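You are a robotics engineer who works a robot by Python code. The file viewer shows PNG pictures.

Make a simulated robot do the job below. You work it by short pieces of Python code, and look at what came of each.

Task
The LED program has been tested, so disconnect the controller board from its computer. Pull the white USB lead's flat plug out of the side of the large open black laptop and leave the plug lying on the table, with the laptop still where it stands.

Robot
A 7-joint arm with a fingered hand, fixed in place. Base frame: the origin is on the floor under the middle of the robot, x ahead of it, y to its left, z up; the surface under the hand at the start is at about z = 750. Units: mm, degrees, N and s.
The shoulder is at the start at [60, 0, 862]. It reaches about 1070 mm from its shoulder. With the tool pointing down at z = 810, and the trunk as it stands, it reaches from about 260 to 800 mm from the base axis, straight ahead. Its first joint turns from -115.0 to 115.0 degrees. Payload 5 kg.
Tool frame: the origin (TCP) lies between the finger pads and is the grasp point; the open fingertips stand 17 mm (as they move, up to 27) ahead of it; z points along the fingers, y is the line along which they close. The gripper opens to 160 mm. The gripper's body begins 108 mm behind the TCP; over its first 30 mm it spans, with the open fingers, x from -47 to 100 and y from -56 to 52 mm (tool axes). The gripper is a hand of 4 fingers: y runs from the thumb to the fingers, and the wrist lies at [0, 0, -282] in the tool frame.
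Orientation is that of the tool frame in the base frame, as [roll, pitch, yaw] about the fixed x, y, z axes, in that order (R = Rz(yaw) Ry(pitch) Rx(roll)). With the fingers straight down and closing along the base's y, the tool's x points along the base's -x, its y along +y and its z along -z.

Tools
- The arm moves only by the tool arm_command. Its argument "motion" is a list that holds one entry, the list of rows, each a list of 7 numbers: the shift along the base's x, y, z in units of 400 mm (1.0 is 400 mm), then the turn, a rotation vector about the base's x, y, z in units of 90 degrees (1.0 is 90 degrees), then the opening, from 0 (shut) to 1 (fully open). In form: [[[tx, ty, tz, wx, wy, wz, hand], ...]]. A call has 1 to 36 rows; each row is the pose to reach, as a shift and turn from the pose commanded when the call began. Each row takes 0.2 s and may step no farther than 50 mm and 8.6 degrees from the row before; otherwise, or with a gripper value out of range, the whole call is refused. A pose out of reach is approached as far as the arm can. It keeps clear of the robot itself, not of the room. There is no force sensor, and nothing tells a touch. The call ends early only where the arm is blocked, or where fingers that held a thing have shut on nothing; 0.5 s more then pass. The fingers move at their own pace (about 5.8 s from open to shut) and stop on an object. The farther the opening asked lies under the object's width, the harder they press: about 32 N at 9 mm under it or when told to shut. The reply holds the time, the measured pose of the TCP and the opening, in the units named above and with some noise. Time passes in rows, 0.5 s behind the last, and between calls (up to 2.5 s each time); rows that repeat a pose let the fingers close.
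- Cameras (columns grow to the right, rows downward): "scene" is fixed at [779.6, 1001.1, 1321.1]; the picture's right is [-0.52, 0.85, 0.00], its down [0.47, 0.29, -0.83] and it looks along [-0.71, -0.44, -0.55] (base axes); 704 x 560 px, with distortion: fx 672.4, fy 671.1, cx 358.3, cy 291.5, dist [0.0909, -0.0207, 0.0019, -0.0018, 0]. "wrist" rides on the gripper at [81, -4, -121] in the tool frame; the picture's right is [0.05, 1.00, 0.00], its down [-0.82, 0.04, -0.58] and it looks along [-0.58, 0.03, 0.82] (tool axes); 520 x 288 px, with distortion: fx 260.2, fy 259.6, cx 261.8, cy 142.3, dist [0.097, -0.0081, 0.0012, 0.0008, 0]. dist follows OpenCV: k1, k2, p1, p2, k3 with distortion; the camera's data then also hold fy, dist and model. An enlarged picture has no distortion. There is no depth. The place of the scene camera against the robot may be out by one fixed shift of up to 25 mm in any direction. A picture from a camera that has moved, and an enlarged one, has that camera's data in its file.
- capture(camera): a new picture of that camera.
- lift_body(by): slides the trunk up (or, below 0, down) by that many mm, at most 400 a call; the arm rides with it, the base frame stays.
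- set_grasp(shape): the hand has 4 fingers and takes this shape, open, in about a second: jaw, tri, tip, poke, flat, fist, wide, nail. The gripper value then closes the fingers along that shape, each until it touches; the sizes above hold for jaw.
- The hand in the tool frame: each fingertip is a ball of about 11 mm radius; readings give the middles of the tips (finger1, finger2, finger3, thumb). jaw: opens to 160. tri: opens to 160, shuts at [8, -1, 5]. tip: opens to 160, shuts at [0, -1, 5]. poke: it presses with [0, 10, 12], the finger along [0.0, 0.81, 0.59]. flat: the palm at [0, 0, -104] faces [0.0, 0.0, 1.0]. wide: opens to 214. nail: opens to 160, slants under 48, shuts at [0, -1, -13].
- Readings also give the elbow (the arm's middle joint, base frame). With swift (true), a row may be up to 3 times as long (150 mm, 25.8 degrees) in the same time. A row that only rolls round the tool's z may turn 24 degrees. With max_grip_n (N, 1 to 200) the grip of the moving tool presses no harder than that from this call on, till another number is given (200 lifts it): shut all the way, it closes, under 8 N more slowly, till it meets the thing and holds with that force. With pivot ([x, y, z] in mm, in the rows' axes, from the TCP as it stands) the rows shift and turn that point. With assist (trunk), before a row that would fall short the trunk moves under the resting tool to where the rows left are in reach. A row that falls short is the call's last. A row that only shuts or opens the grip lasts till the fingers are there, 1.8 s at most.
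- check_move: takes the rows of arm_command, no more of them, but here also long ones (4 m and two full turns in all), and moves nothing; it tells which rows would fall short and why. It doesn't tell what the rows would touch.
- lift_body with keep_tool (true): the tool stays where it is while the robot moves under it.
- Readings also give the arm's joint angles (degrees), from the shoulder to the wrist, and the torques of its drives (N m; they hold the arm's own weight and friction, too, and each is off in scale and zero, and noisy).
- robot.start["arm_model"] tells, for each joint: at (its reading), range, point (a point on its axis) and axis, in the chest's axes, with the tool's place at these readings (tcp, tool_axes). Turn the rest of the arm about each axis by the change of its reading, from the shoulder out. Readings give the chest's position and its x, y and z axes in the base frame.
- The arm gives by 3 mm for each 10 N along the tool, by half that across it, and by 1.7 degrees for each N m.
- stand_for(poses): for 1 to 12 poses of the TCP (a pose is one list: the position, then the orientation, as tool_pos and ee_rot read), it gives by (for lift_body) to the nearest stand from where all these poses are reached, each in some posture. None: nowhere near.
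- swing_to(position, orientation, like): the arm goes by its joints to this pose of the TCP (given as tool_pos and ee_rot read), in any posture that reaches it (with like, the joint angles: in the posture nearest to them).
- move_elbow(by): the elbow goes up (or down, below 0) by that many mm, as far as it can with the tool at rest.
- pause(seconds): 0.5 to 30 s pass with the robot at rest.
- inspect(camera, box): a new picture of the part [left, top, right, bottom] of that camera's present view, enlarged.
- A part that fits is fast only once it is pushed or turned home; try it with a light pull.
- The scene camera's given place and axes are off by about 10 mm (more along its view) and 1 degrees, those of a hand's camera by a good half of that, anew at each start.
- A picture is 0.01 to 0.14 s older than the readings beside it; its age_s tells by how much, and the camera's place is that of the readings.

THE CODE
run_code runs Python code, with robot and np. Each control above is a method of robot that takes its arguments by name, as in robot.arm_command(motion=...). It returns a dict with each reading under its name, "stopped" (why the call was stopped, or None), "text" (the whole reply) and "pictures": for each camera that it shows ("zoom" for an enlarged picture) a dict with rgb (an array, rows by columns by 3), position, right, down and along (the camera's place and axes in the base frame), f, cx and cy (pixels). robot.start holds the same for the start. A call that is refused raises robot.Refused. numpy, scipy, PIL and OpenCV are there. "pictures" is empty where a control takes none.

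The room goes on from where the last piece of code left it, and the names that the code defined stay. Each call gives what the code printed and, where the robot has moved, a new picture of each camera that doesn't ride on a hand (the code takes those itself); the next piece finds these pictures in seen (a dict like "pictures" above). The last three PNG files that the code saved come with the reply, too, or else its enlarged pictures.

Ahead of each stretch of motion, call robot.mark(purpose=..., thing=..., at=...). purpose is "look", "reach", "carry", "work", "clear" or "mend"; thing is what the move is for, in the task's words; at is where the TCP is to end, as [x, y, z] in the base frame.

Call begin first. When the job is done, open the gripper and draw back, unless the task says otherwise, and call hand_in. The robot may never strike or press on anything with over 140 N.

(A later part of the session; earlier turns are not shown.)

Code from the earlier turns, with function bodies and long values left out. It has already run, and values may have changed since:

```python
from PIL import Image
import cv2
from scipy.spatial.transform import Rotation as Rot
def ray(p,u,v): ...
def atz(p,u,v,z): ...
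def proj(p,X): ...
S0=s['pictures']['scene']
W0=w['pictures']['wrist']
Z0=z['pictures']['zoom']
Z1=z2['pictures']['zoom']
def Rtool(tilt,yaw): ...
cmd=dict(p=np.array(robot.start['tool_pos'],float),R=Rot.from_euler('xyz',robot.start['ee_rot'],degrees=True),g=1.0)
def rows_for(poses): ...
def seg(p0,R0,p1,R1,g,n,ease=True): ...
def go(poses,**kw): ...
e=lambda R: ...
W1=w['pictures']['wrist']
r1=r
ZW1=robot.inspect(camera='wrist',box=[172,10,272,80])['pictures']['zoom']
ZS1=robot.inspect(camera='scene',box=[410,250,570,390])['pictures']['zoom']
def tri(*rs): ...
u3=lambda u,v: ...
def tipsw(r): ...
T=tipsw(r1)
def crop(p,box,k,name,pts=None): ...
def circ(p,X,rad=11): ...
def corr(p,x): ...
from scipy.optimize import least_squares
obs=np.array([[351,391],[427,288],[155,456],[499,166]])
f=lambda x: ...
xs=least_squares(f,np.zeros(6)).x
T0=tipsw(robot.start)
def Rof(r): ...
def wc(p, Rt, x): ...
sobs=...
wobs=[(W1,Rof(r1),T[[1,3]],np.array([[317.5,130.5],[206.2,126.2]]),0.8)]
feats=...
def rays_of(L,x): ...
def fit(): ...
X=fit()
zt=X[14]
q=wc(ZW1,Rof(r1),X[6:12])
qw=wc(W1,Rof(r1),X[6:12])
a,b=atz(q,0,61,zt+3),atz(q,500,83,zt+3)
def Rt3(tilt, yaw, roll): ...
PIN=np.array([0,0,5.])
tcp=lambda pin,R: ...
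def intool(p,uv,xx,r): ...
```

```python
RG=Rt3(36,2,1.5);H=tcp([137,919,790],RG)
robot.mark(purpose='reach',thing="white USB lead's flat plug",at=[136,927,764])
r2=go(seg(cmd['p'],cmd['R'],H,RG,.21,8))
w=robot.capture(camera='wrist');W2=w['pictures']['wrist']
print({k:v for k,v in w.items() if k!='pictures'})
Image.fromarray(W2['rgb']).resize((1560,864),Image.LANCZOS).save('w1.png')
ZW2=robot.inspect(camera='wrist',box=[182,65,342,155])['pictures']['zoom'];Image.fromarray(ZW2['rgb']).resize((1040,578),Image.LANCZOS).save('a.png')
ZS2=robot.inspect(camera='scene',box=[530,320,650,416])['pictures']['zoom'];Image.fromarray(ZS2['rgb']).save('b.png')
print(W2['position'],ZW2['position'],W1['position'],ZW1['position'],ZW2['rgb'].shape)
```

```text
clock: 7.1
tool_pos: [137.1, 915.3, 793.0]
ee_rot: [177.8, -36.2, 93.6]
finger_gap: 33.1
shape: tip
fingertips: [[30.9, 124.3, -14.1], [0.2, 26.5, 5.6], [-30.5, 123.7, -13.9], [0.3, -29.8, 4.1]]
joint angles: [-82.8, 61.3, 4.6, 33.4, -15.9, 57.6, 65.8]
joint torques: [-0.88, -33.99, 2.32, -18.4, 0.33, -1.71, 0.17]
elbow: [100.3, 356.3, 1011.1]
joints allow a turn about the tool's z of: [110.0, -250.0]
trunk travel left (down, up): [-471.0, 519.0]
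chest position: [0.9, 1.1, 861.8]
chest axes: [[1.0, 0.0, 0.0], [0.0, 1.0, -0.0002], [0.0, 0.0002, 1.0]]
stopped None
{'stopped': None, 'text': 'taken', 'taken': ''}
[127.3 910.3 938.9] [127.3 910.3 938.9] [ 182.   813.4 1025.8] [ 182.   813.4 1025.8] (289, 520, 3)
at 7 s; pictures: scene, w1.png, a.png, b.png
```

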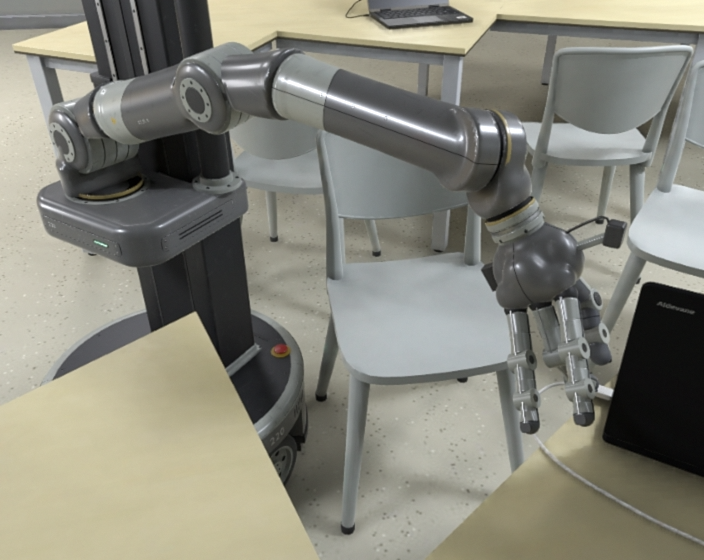

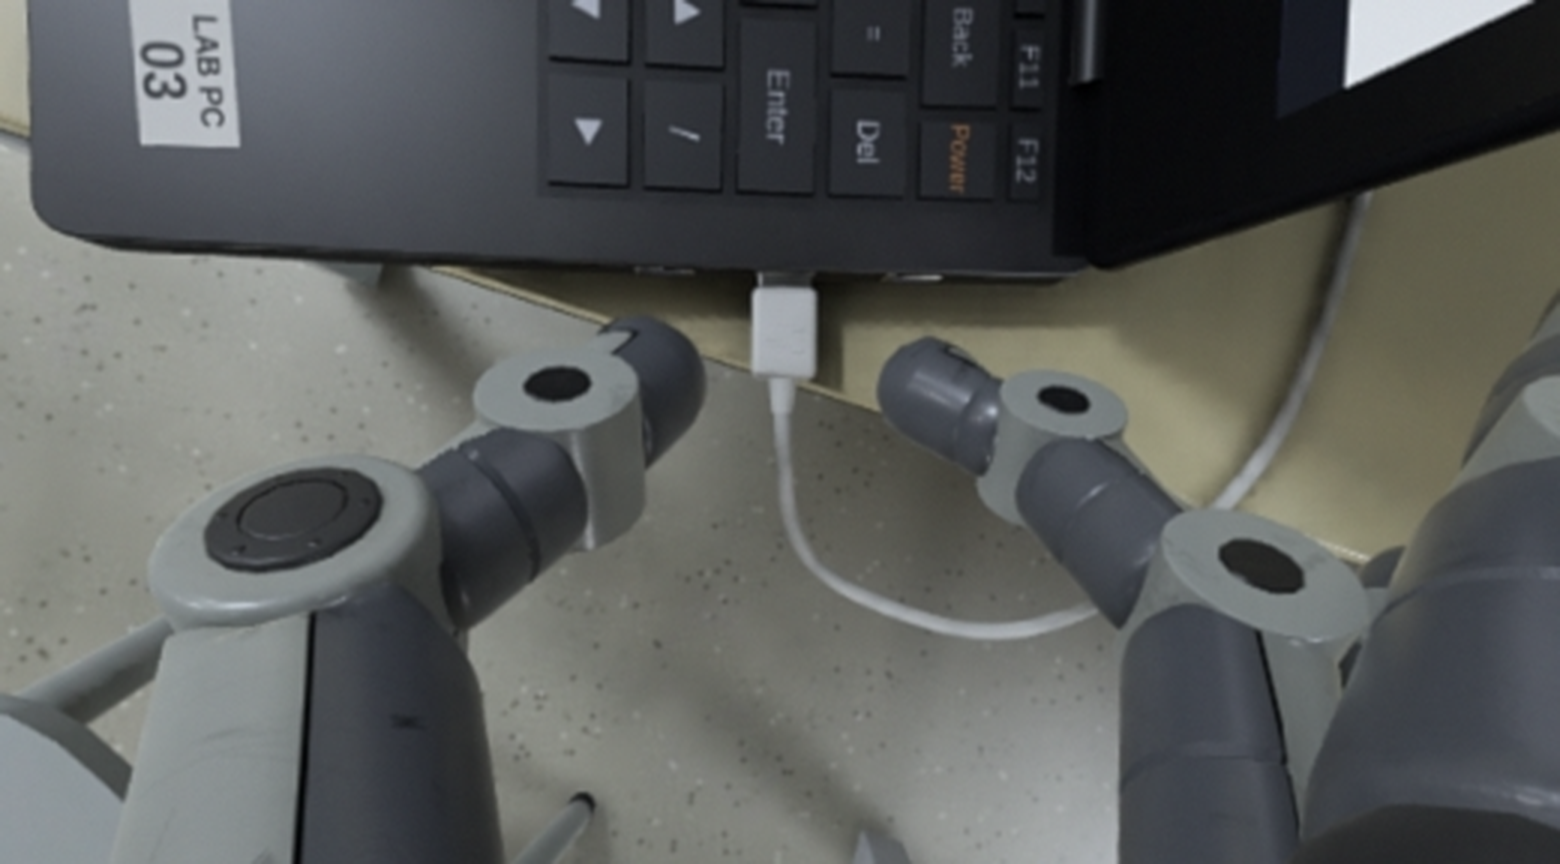

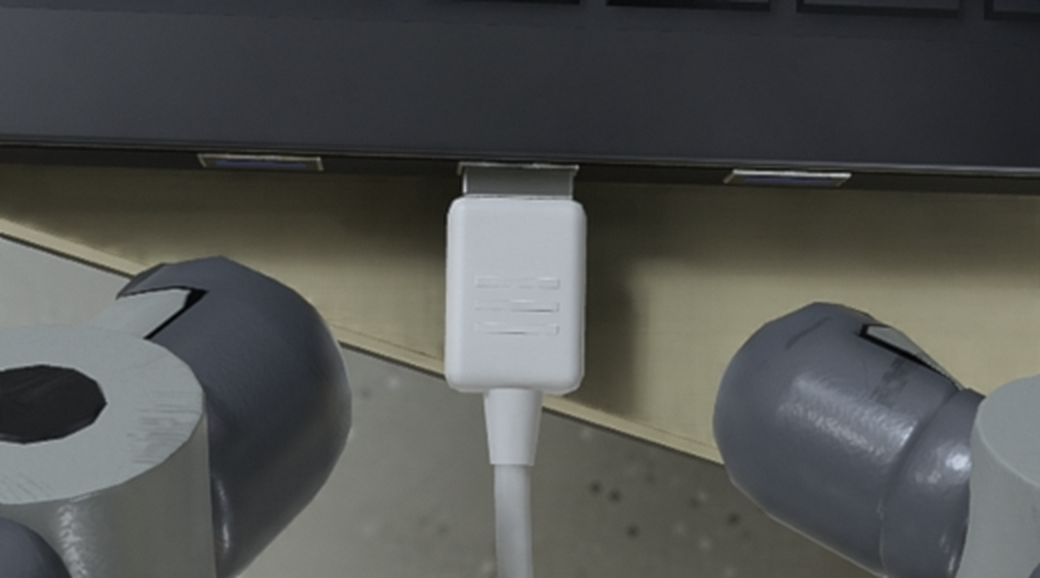

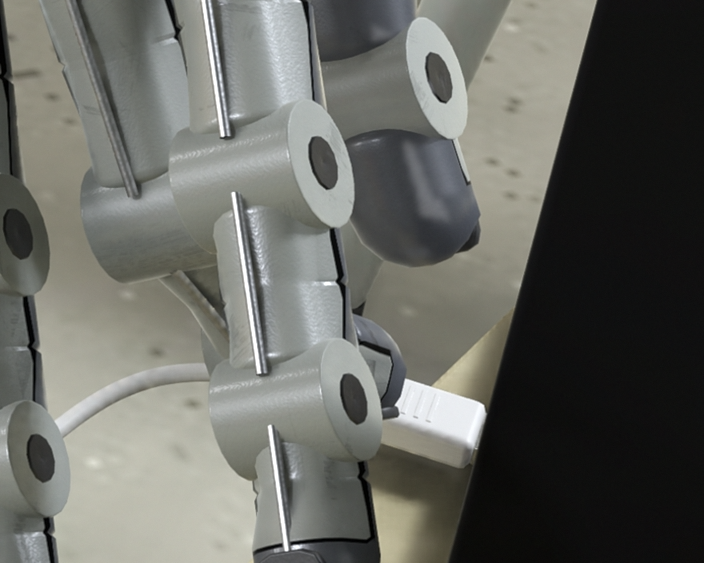

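```python
u2=lambda u,v:((u+.5)/2-.5,(v+.5)/2-.5)
T2=tipsw(r2);R2=Rof(r2);Ra=Rof(r1)
sobs.append((ZS2,T2[[1,3]],np.array([[351,368],[417,207]]),4.))
wobs.append((ZW2,R2,T2[[1,3]],np.array([u2(826,415),u2(218,392)]),2.5))
feats['top']=[('s',ZS2,None,(415,403),3),('w',ZW1,Ra,(255,140.5),1.5),('w',ZW2,R2,u2(517,307),1.5)]
feats['boot'].append(('w',ZW2,R2,u2(514,464),1.5))
feats['portL']=[('w',ZW1,Ra,(120,76),1.5),('w',ZW2,R2,u2(199,154),1.5)]
feats['portR']=[('w',ZW1,Ra,(404,89),1.5),('w',ZW2,R2,u2(851,173),1.5)]
X=fit()
q2=wc(ZW2,R2,X[6:12]);q1=wc(ZW1,Ra,X[6:12])
print([atz(q2,*u2(*uv),X[14]-2) for uv in [(447,215),(586,218),(583,378),(444,374),(516,197),(514,392)]])
crop(ZW1,(0,40,520,289),3,'a.png')
crop(Z0,(220,170,480,430),4,'b.png')
crop(Z1,(440,290,560,390),8,'c.png')
```

```text
scene [ 10.96   8.03 -18.29  -0.01  -0.36   0.69] wrist [-0.38 -0.6  -4.19  0.05 -0.16 -0.09]
res [ 0.73  0.54 -1.22 -0.01 -0.52  0.99 -0.11 -0.17 -1.2   0.11 -0.33 -0.18
  0.07 -0.65 -1.16  0.04  0.14 -0.05  0.29  1.22 -0.08  0.4   0.3   0.54
  0.41  0.55 -0.56 -1.3  -0.47 -0.59 -0.51 -0.39  0.21 -0.64  1.11 -0.75
  0.03 -0.11 -1.36  0.57  0.92  0.28 -0.28 -0.13  0.25  0.66  0.17  0.01
  0.15 -0.01 -0.07  0.16 -0.05  0.02 -0.02 -0.05  0.27 -0.11 -0.23  0.1
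 -0.13  0.1   0.11 -0.09]
top [135.67 930.33 763.2 ] [0.37 0.36 0.9 ]
boot [136.79 913.81 760.03] [0.38 0.34 0.8 ]
corner [204.22 954.23 750.5 ] [2.03 1.71 3.  ]
portL [100.29 943.99 761.34] [0.53 0.65 2.06]
portR [171.08 948.84 761.  ] [0.48 0.61 1.61]
[array([127.31, 940.02, 761.2 ]), array([142.35, 941.1 , 761.2 ]), array([143.45, 923.75, 761.2 ]), array([128.41, 922.86, 761.2 ]), array([134.58, 942.66, 761.2 ]), array([136.11, 921.58, 761.2 ])]
at 7 s; pictures: a.png, b.png, c.png
```

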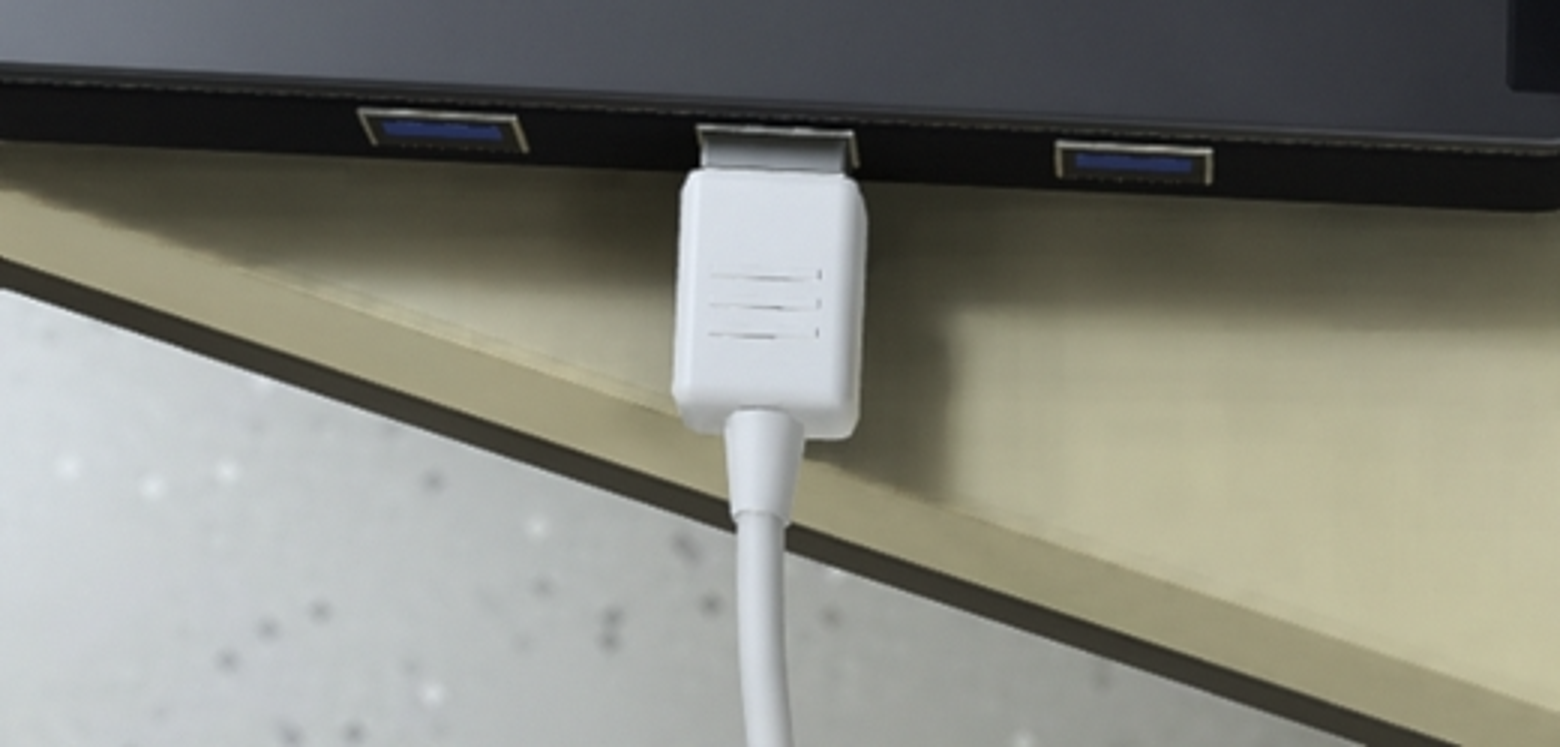

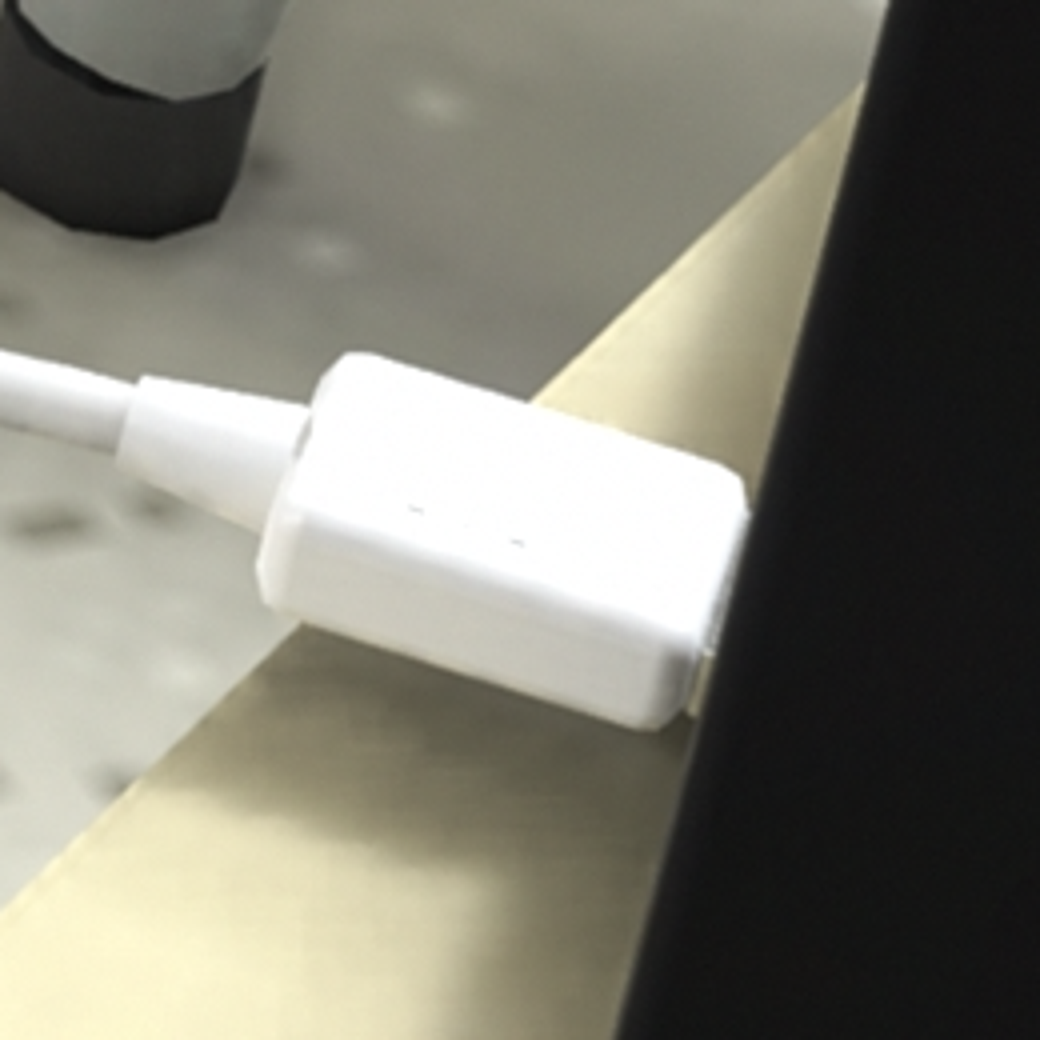

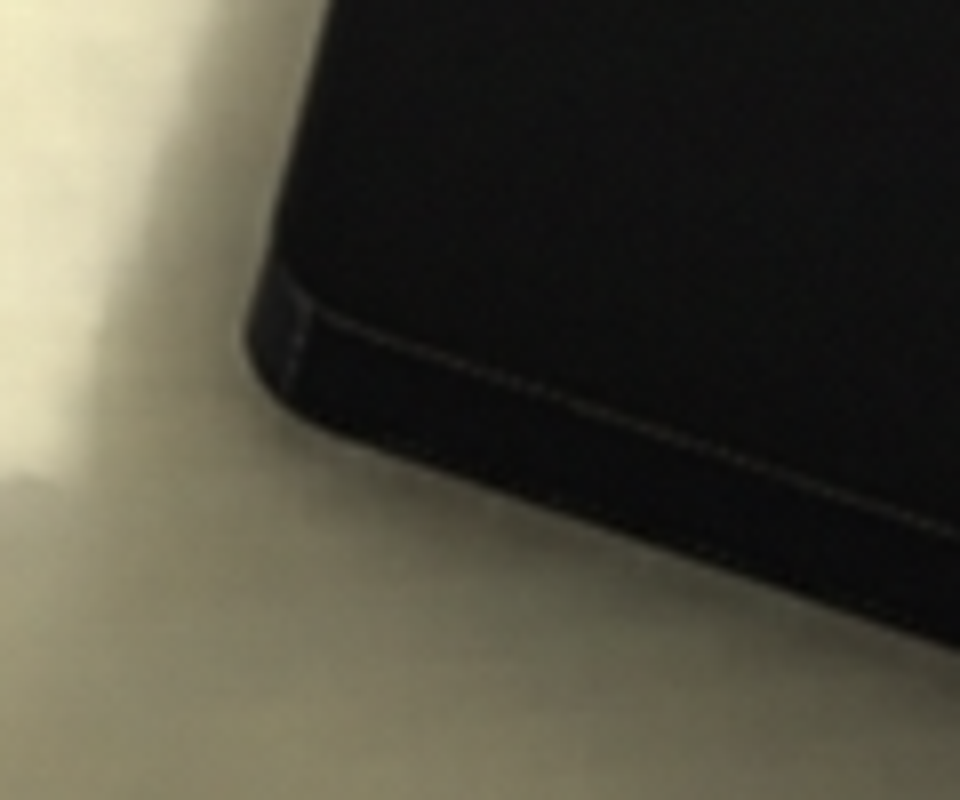

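```python
for zz in (742,745,748,751):
    A=[atz(q1,u/3,v/3+40,zz) for u,v in [(250,270),(670,415),(940,505),(1550,712)]]
    B=[atz(q2,*u2(*uv),zz) for uv in [(0,221),(440,364),(720,452)]]
    Cc=[atz(corr(p,X[:6]),*uv,zz) for p,uv in [(Z0,(436,190)),(Z0,(50,562)),(S0,(428,558))]]
    print(zz,[np.round([np.polyval(np.polyfit(np.array(P)[:,0],np.array(P)[:,1],1),xx) for xx in (115,260)],1) for P in (A,B,Cc)])
# laptop side plane
n=np.array([-np.sin(np.radians(3.9)),np.cos(np.radians(3.9)),0]);p0=X[21:24]+n*0.3
def onplane(p,uv):
    o,d=ray(p,*uv);return o+d*((p0-o)@n)/(d@n)
print([onplane(q1,(u/3,v/3+40)) for u,v in [(1130,128),(1130,143),(1130,183),(1130,194)]])
```

```text
742 [array([930.9, 897.5]), array([928.7, 895.8]), array([925.3, 892.9])]
745 [array([929.8, 896.4]), array([928.5, 895.5]), array([926.6, 894.2])]
748 [array([928.7, 895.3]), array([928.2, 895.2]), array([927.8, 895.4])]
751 [array([927.6, 894.2]), array([927.9, 894.9]), array([929.1, 896.7])]
[array([164.25, 948.65, 763.08]), array([164.22, 948.65, 760.57]), array([164.13, 948.64, 753.66]), array([164.11, 948.64, 751.69])]
at 7 s; pictures: none, as the robot has not moved
```

```python
RG=Rt3(35.5,3,1.2);G=tcp([136.3,931,762],RG)
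robot.mark(purpose='reach',thing="white USB lead's flat plug",at=[float(a) for a in G])
r3=go(seg(cmd['p'],cmd['R'],G,RG,.17,6))
def look(box=[530,340,650,436]):
    W=robot.capture(camera='wrist')['pictures']['wrist'];Image.fromarray(W['rgb']).resize((1560,864),Image.LANCZOS).save('w1.png')
    ZW=robot.inspect(camera='wrist',box=[182,75,342,165])['pictures']['zoom'];Image.fromarray(ZW['rgb']).resize((1040,578),Image.LANCZOS).save('a.png')
    ZS=robot.inspect(camera='scene',box=box)['pictures']['zoom'];Image.fromarray(ZS['rgb']).save('b.png')
    return W,ZW,ZS
W3,ZW3,ZS3=look([500,350,660,478]);print(G,tipsw(r3))
```

```text
clock: 8.5
tool_pos: [136.0, 926.8, 768.7]
ee_rot: [178.5, -35.9, 94.1]
finger_gap: 27.9
shape: tip
fingertips: [[29.7, 123.4, -15.0], [0.4, 24.2, 5.9], [-30.1, 123.7, -14.9], [0.0, -25.6, 4.1]]
joint angles: [-82.9, 67.0, 5.0, 25.9, -16.0, 60.3, 63.4]
joint torques: [-0.64, -32.29, 1.66, -15.86, 0.11, -1.94, 0.05]
elbow: [102.6, 368.9, 976.3]
joints allow a turn about the tool's z of: [110.0, -240.0]
trunk travel left (down, up): [-471.0, 519.0]
chest position: [0.9, 0.8, 861.8]
chest axes: [[1.0, 0.0, 0.0], [0.0, 1.0, 0.0002], [0.0, -0.0002, 1.0]]
stopped None
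[136.37 928.1  766.07] [[257.69 948.93 800.88]
 [160.04 931.94 764.67]
 [261.46 900.69 765.74]
 [110.38 927.77 764.84]]
at 9 s; pictures: scene, w1.png, a.png, b.png
```

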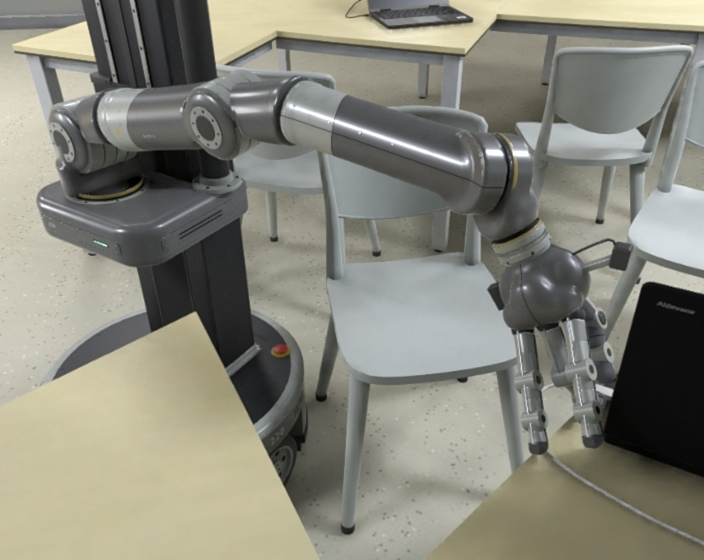

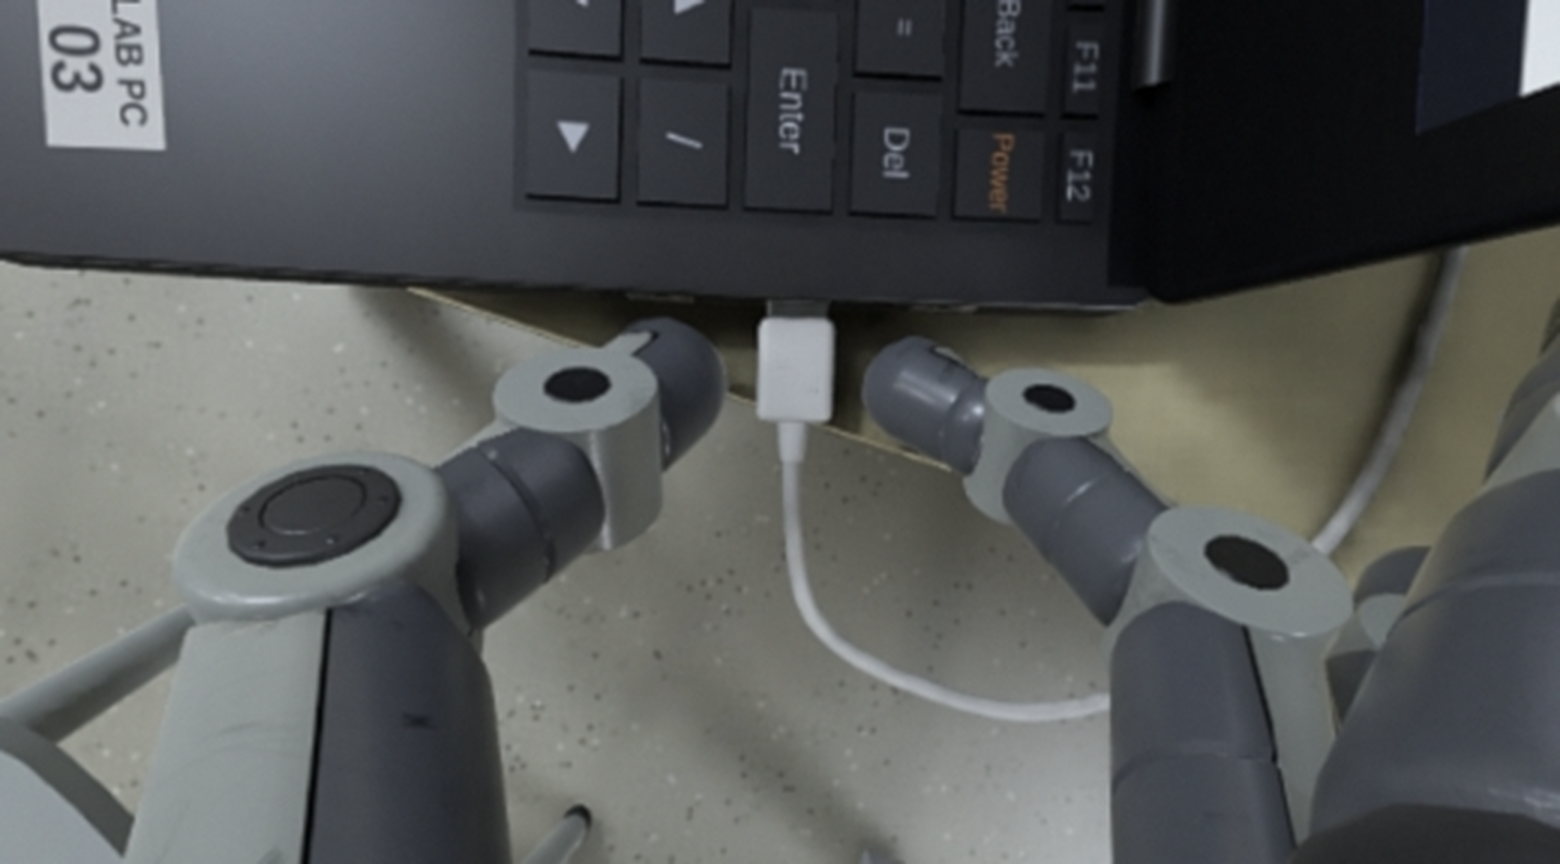

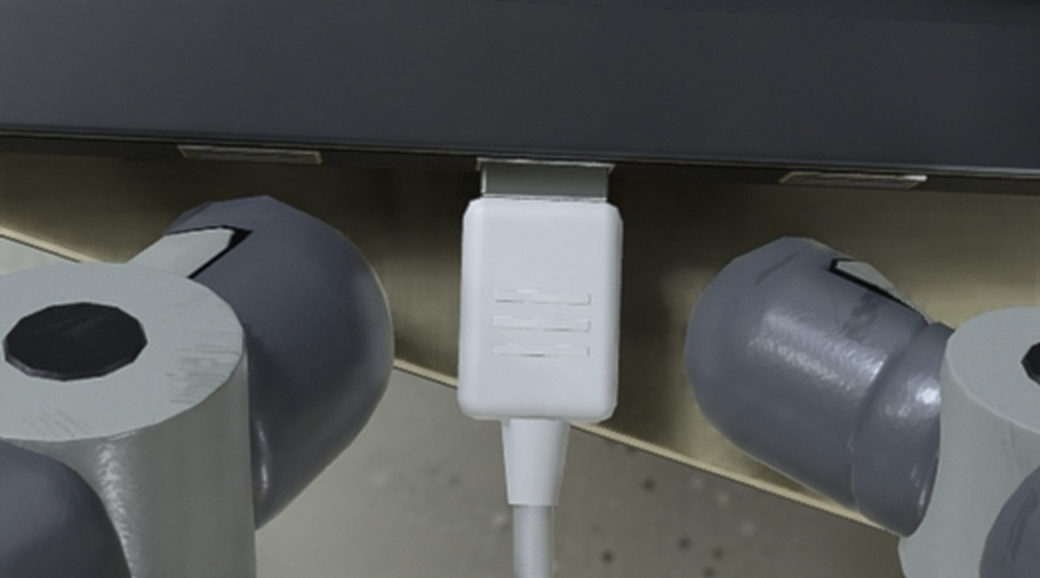

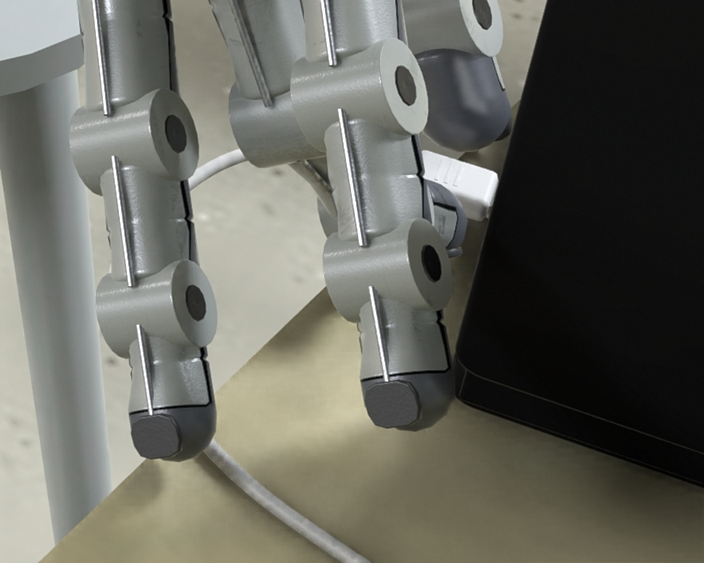

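```python
def campose(W):
    return np.array(W['position']),Rot.from_matrix(np.stack([W['right'],W['down'],W['along']],1))
c0,Rc0=campose(W0);Rs=Rof(robot.start)
Rtc=Rs.inv()*Rc0;ptc=Rs.inv().apply(c0-robot.start['tool_pos'])
def toolfrom(W):
    c,Rc=campose(W);R=Rc*Rtc.inv();return c-R.apply(ptc),R
Wn=robot.capture(camera='wrist')['pictures']['wrist']
for W in (W1,W2,W3,ZW3,Wn):
    p,R=toolfrom(W);print(p,R.as_euler('xyz',degrees=True))
print(RG.as_euler('xyz',degrees=True))
R3=toolfrom(ZW3)[1]
feats['top'].append(('w',ZW3,R3,u2(542,324),1.5));feats['boot'].append(('w',ZW3,R3,u2(533,505),1.5))
feats['portL'].append(('w',ZW3,R3,u2(178,146),1.5));feats['portR'].append(('w',ZW3,R3,u2(927,177),1.5))
X=fit()
ZS=robot.inspect(camera='scene',box=[505,400,615,488])['pictures']['zoom'];crop(ZS,(80,200,400,460),3,'b.png')
```

```text
[184.1  828.59 880.57] [-179.89  -40.13   93.08]
[134.71 915.43 793.14] [177.83 -36.09  93.42]
[134.35 926.89 769.26] [178.48 -35.79  94.07]
[134.35 926.89 769.26] [178.48 -35.79  94.07]
[134.35 926.89 769.26] [178.48 -35.79  94.07]
[178.53 -35.49  93.86]
scene [ 10.81   7.29 -17.1    0.08  -0.44   0.66] wrist [-0.9  -2.37 -5.16 -0.34  0.16 -0.62]
res [ 0.72  0.49 -1.14  0.11 -0.63  0.94 -0.26 -0.68 -1.47 -0.69  0.32 -1.23
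  0.05 -0.58 -1.27 -0.08  0.11 -0.1   0.14  1.02 -0.01  0.42  0.39  0.6
  0.52  0.66 -0.66 -1.45 -0.79 -0.91 -0.85 -0.75 -0.1  -0.47  1.44 -1.12
 -0.16  0.01 -0.97  0.19  1.33  0.71 -0.51 -0.2   2.12 -1.02 -1.56  1.73
  0.28  0.19 -0.2   0.11  1.62 -0.98 -1.35  1.01  0.08 -0.02  0.03  0.07
 -0.07  0.33  1.78 -0.85 -1.51  0.47 -0.49  0.39  1.78 -1.06 -1.18  0.6 ]
top [136.36 931.04 763.32] [0.3  0.3  0.87]
boot [137.53 914.31 760.31] [0.31 0.29 0.76]
corner [205.33 954.92 751.61] [2.02 1.71 2.97]
portL [100.92 944.38 761.3 ] [0.45 0.51 1.79]
portR [171.79 949.51 761.7 ] [0.45 0.47 1.37]
at 9 s; pictures: b.png
```

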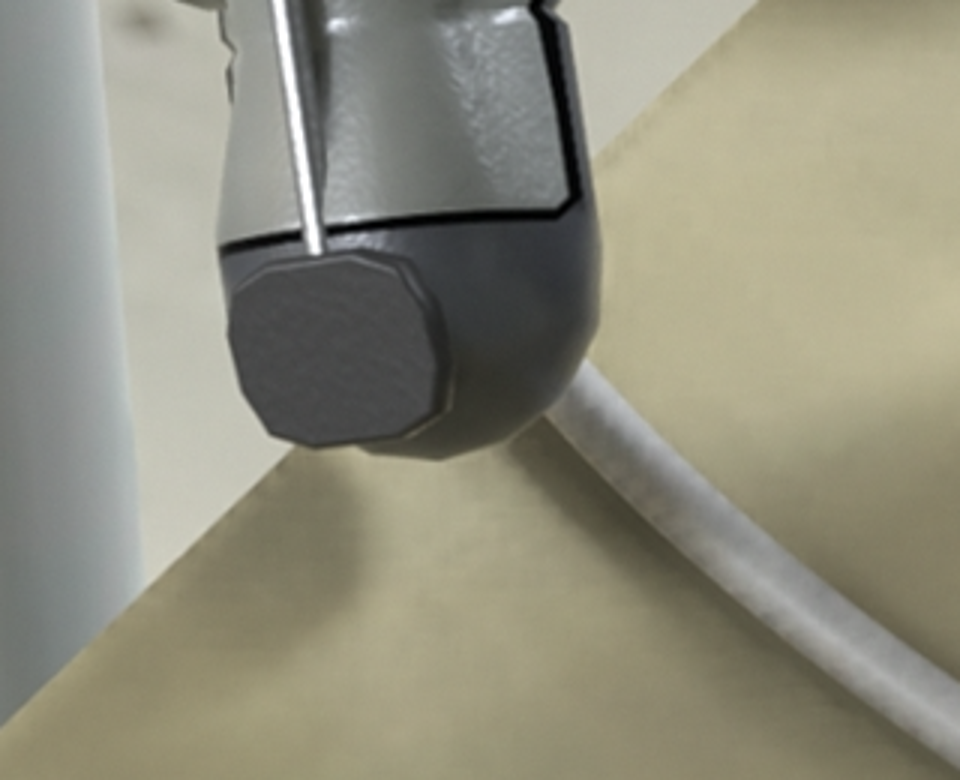

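```python
ZS3b=robot.inspect(camera='scene',box=[570,360,640,416])['pictures']['zoom'];print(ZS3b['f'])
T3=tipsw(r3)
qs=corr(ZS3b,X[:6]);print(proj(qs,T3),proj(qs,X[12:15]))
crop(ZS3b,(200,80,500,420),3,'b.png')
crop(ZS3b,(200,80,500,420),3,'a.png',circ(qs,T3[1],10.2)+circ(qs,T3[3],12)+circ(qs,X[12:15],.5))
qw3=wc(W3,R3,X[6:12])
for zz in (748,751,754):
    A=np.array([atz(qw3,*u3(*uv),zz) for uv in [(1330,540),(1380,468),(1425,365),(1455,260)]])
    B=np.array([atz(corr(ZS3,X[:6]),*uv,zz) for uv in [(212,451),(260,497),(310,533),(355,560)]])
    print(zz,A[:,:2].ravel(),B[:,:2].ravel(),np.interp(B[1:,1],A[:,1],A[:,0])-B[1:,0])
```

```text
6796.2
[[ 231.    777.  ]
 [ 270.89  409.17]
 [-297.63  856.24]
 [ 355.16  151.69]] [[319.01 295.95]]
748 [257.57 909.75 266.76 926.6  273.99 950.05 277.68 973.44] [249.7  907.86 257.83 922.7  262.43 936.5  264.86 948.12] [6.8  7.38 8.54]
751 [255.26 909.9  264.29 926.46 271.39 949.5  275.02 972.47] [252.62 908.4  260.71 923.16 265.28 936.88 267.7  948.44] [1.79 2.23 3.37]
754 [252.95 910.06 261.82 926.32 268.79 948.94 272.35 971.51] [255.54 908.95 263.58 923.63 268.13 937.27 270.53 948.77] [-3.23 -2.93 -1.79]
at 9 s; pictures: b.png, a.png
```

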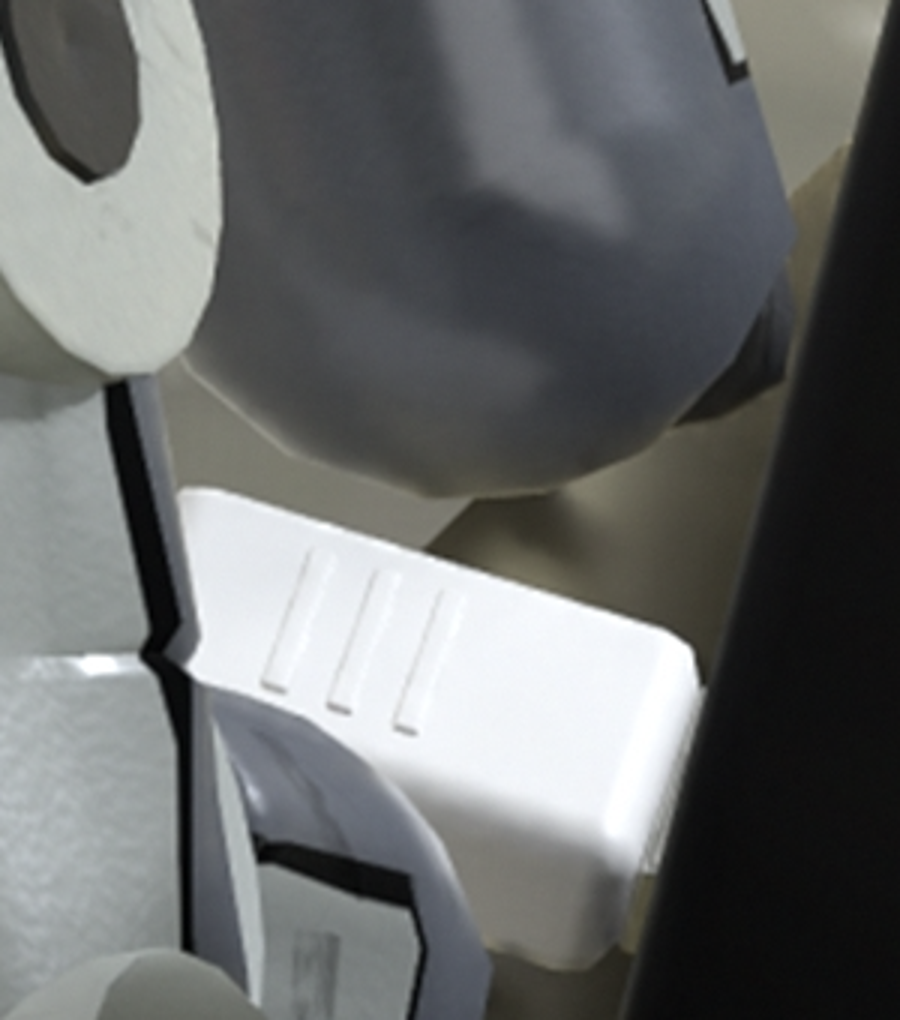

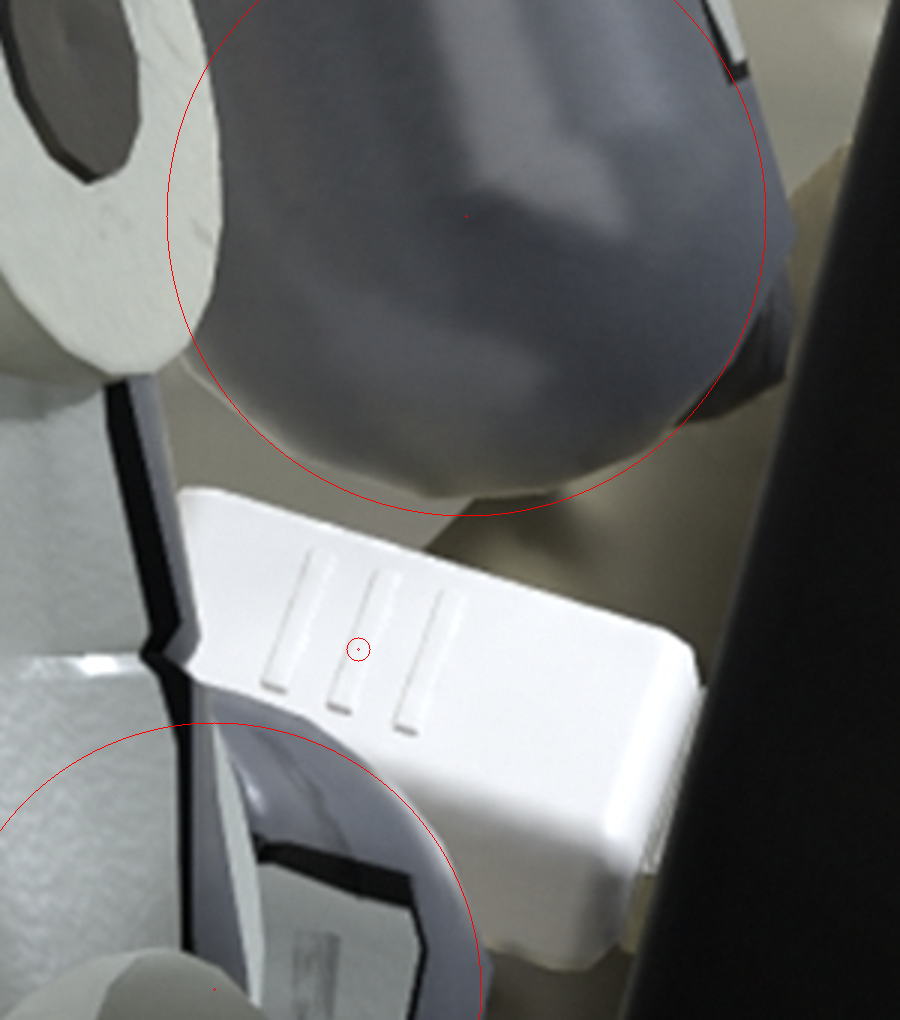

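```python
G2=cmd['p']+[0,0.8,1.5]
robot.mark(purpose='reach',thing="white USB lead's flat plug",at=[float(a) for a in G2])
r4=go([(G2,RG,0.12),(G2,RG,0.0)],max_grip_n=26)
W4,ZW4,ZS4=look([570,360,640,416]);print(tipsw(r4),toolfrom(W4)[0])
```

```text
clock: 9.8
tool_pos: [138.2, 927.8, 774.4]
ee_rot: [177.8, -36.2, 94.4]
finger_gap: 12.1
shape: tip
fingertips: [[29.7, 105.4, -1.5], [0.7, 8.7, 1.7], [-30.3, 108.2, -1.4], [-0.1, -10.1, -0.5]]
joint angles: [-83.0, 67.3, 4.7, 24.7, -16.3, 60.9, 63.3]
joint torques: [-2.15, -27.53, 2.44, -10.1, 0.49, -0.08, 0.23]
elbow: [99.9, 371.9, 972.6]
joints allow a turn about the tool's z of: [110.0, -240.0]
trunk travel left (down, up): [-471.0, 519.0]
chest position: [-0.0, -0.5, 861.8]
chest axes: [[1.0, -0.0002, 0.0], [0.0002, 1.0, 0.0006], [0.0, -0.0006, 1.0]]
stopped None
[[241.57 956.51 796.42]
 [146.83 929.84 773.71]
 [248.08 908.44 760.99]
 [128.13 926.88 774.43]] [136.59 927.47 774.82]
at 10 s; pictures: scene, w1.png, a.png, b.png
```

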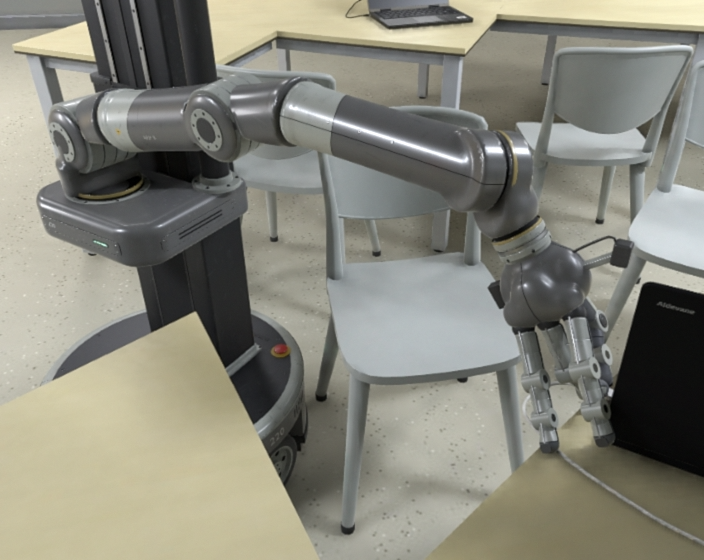

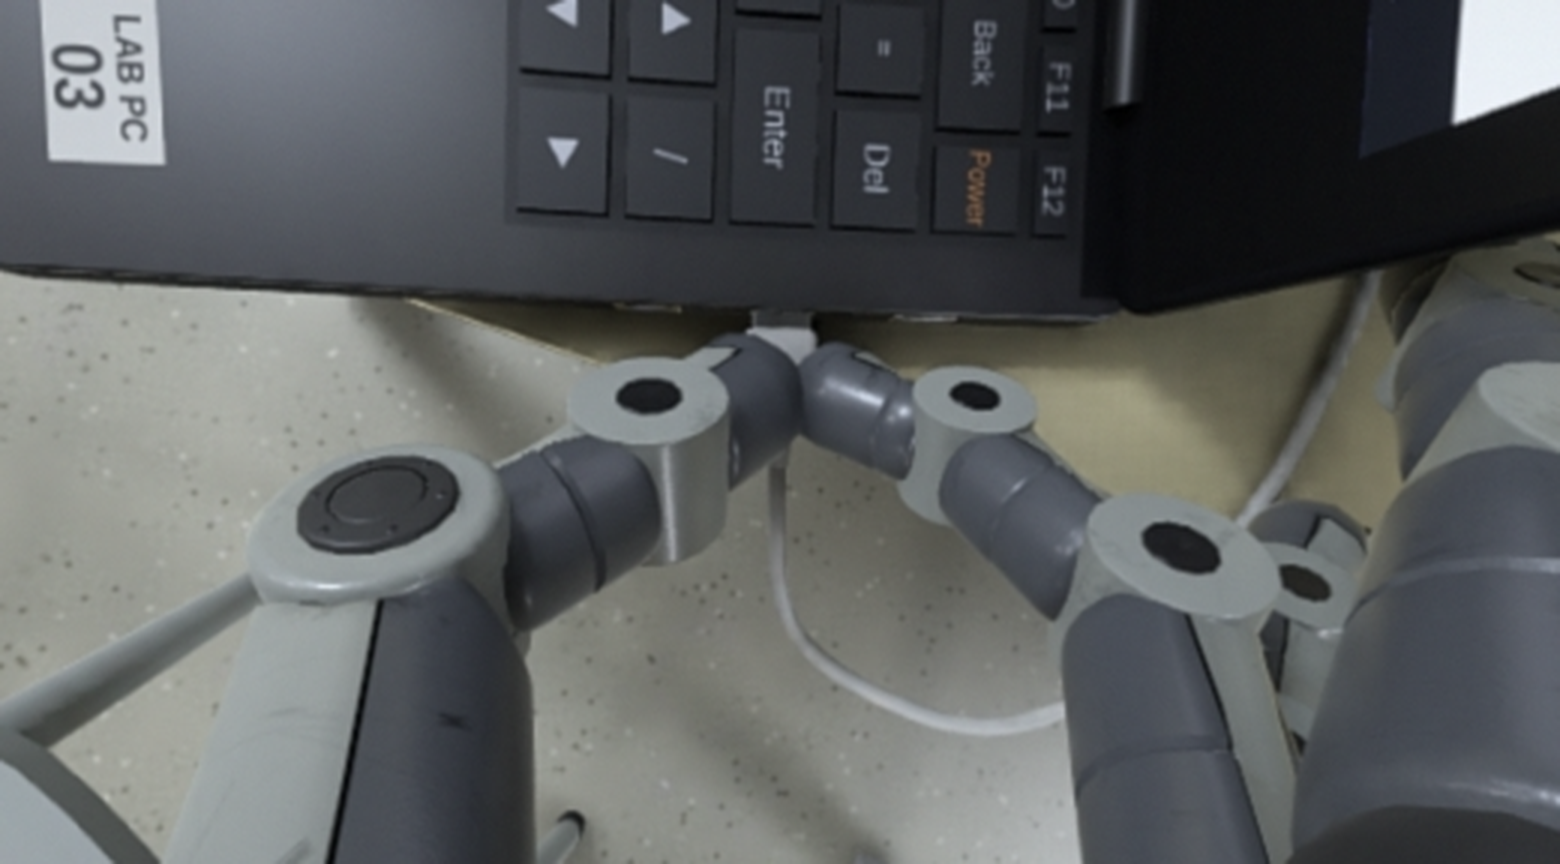

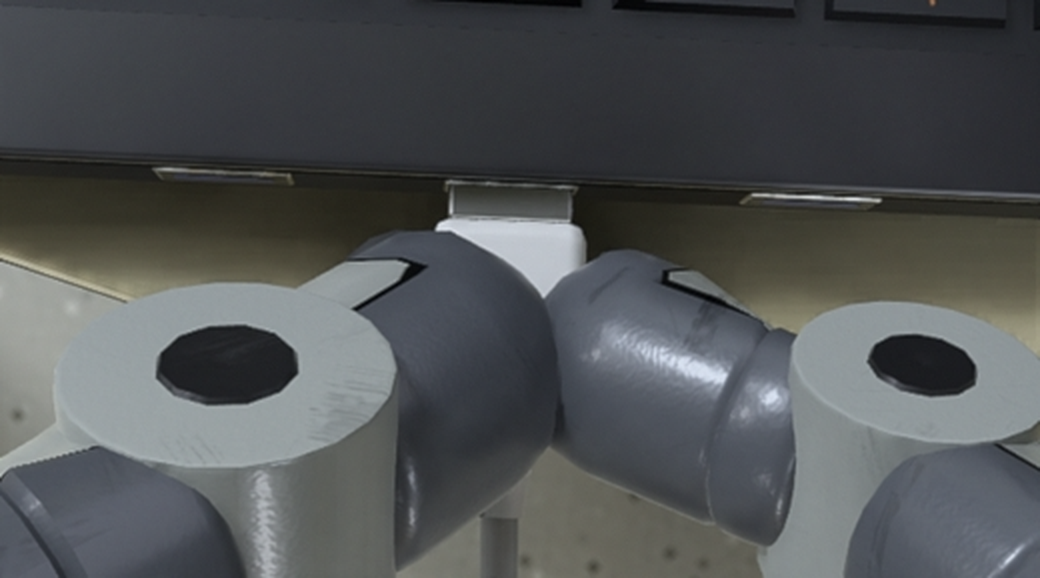

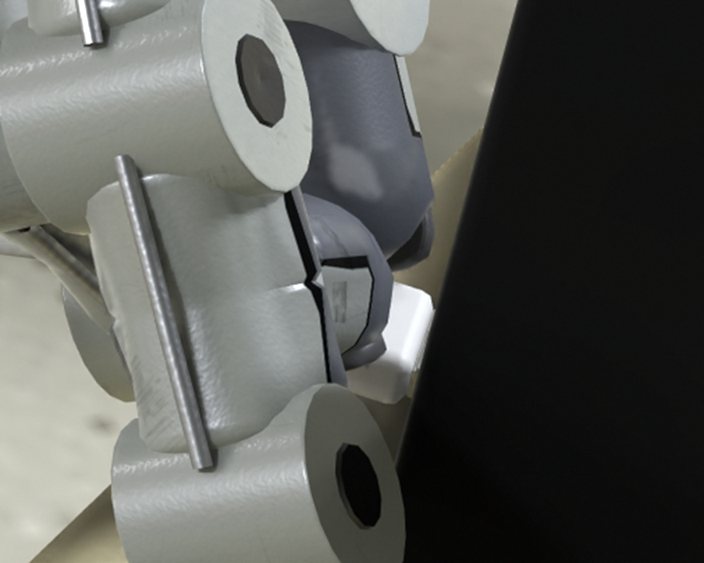

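```python
def Rf(tilt,yaw,roll,spin=-180): # roll>0 raises the +x side
    return Rt3(tilt,yaw,roll)*Rot.from_euler('z',spin,degrees=True)
# rough hand model: (tool point, radius)
HM=[]
def link(a,b,r,n=6):
    for t in np.linspace(0,1,n):HM.append((*(np.array(a)*(1-t)+np.array(b)*t),r))
for xx in (30,-30):
    link((xx,45,-105),(xx,124,-14.5),13);link((xx,45,-105),(xx,106,-1.4),13)
link((0,45,-105),(0,55,-53),14);link((0,55,-53),(0,42,-14),13);link((0,-45,-105),(0,-58,-55),22);link((0,-58,-55),(0,-36,-19),15)
HM+= [(0,26,6,11),(0,-28,4,13),(85,-4,-125,22),(0,0,-140,55)]
HM=np.array(HM)
ca,sa=np.cos(np.radians(3.9)),np.sin(np.radians(3.9))
def boxd(P,lo,hi):
    d=np.maximum(np.maximum(lo-P,P-hi),0);return np.linalg.norm(d,axis=1)
qw2=wc(W2,R2,X[6:12]);l0,l1=onplane(qw2,u3(1130,263)),onplane(qw2,u3(1555,127));print('lid edge',l0,l1,onplane(corr(Z1,X[:6]),(545,50)),onplane(corr(Z1,X[:6]),(476,322)))
CAB=np.array([[138,905,758],[142,885,757],[150,875,756],[165,868,754],[196,864,752],[225,878,752],[249,902,752],[264,932,752],[273,970,752],[277,1002,752]])
def clear(p,R,HM=HM):
    P=R.apply(HM[:,:3])+p;r=HM[:,3]
    e=(P[:,0]-136)*.22+(P[:,1]-923.4)*.975
    dt=np.hypot(np.maximum(-e,0),np.maximum(P[:,2]-750.3,0))-r
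    L=np.c_[(P[:,0]-135)*ca+(P[:,1]-946.5)*sa,-(P[:,0]-135)*sa+(P[:,1]-946.5)*ca,P[:,2]]
    db=boxd(L,np.array([-170,0,750]),np.array([72,360,766]))-r
    a=np.radians(14);M=np.c_[(L[:,0]-68)*np.cos(a)-(L[:,2]-765)*np.sin(a),L[:,1],(L[:,0]-68)*np.sin(a)+(L[:,2]-765)*np.cos(a)]
    dl=boxd(M,np.array([-10,0,0]),np.array([8,360,240]))-r
    dc=(np.linalg.norm(P[:,None]-CAB[None],axis=2)-r[:,None]).min()
    return np.array([dt.min(),db.min(),dl.min(),dc])
from scipy.interpolate import PchipInterpolator as PC
RH=Rf(64,4,0);HP=tcp([137,912,772],RH)
N=32
pp=PC([0,1,3,8,16,24,N],[cmd['p'],cmd['p']+[0,-1,12],[134,912,800],[128,872,822],[128,862,825],[134,880,805],HP])
u=np.r_[0,0,0.3,0.6,np.ones(N-5),0.6,0.3][:N+1];u=np.cumsum(u)/u.sum()
path=[(pp(i),Rf(35.5+28.5*u[i],3+u[i],1.2*(1-u[i]),-180*u[i]),0.18) for i in range(1,N+1)]
for i,(p,R,g) in enumerate(path):
    if i%2==0 or i==N-1:print(i,p,clear(p,R))
GP=tcp([135,930,762],RH);print(clear(GP,RH))
print(robot.check_move(motion=rows_for(path+seg(HP,RH,GP,RH,.18,3)))['text'])
```

```text
lid edge [206.54 951.53 779.1 ] [220.02 952.45 848.91] [258.09 955.05 985.06] [150.98 947.74 716.8 ]
0 [136.37 927.9  779.57] [ 2.21  5.63 -3.58  2.75]
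2 [134. 912. 800.] [28.48 31.24 -4.6  27.19]
4 [131.03 893.28 812.08] [53.12 52.68 -6.24 45.59]
6 [128.43 876.35 820.28] [68.47 70.    2.26 52.24]
8 [128.   869.82 822.69] [75.49 76.48 22.46 52.92]
10 [128.   866.15 823.82] [79.64 80.42 17.75 51.87]
12 [128.   863.55 824.57] [80.57 83.59 25.76 49.52]
14 [128.   862.18 824.95] [79.9  85.74 46.09 46.45]
16 [128.2  862.48 824.47] [77.07 86.08 68.25 42.5 ]
18 [129.52 865.78 820.8 ] [69.75 81.87 89.37 35.15]
20 [131.48 871.12 814.88] [59.56 74.37 90.99 26.52]
22 [133.33 877.14 808.18] [48.8  65.52 79.38 19.88]
24 [134.52 882.82 801.85] [39.39 56.94 68.74 17.69]
26 [135.5  889.06 794.88] [30.33 47.51 58.18 19.13]
28 [136.35 896.   787.11] [21.88 37.49 47.77 21.48]
30 [137.04 903.54 778.65] [13.99 27.8  38.28 19.47]
31 [137.31 907.52 774.19] [ 9.45 22.99 34.1  18.66]
[-0.86  4.31 23.22 17.78]
every row is in reach
fingertips at the last pose, as now bent (base frame): [[30.0, 904.0, 737.0], [126.0, 926.0, 763.0], [26.0, 930.0, 791.0], [145.0, 926.0, 764.0]]
at 10 s; pictures: scene
```

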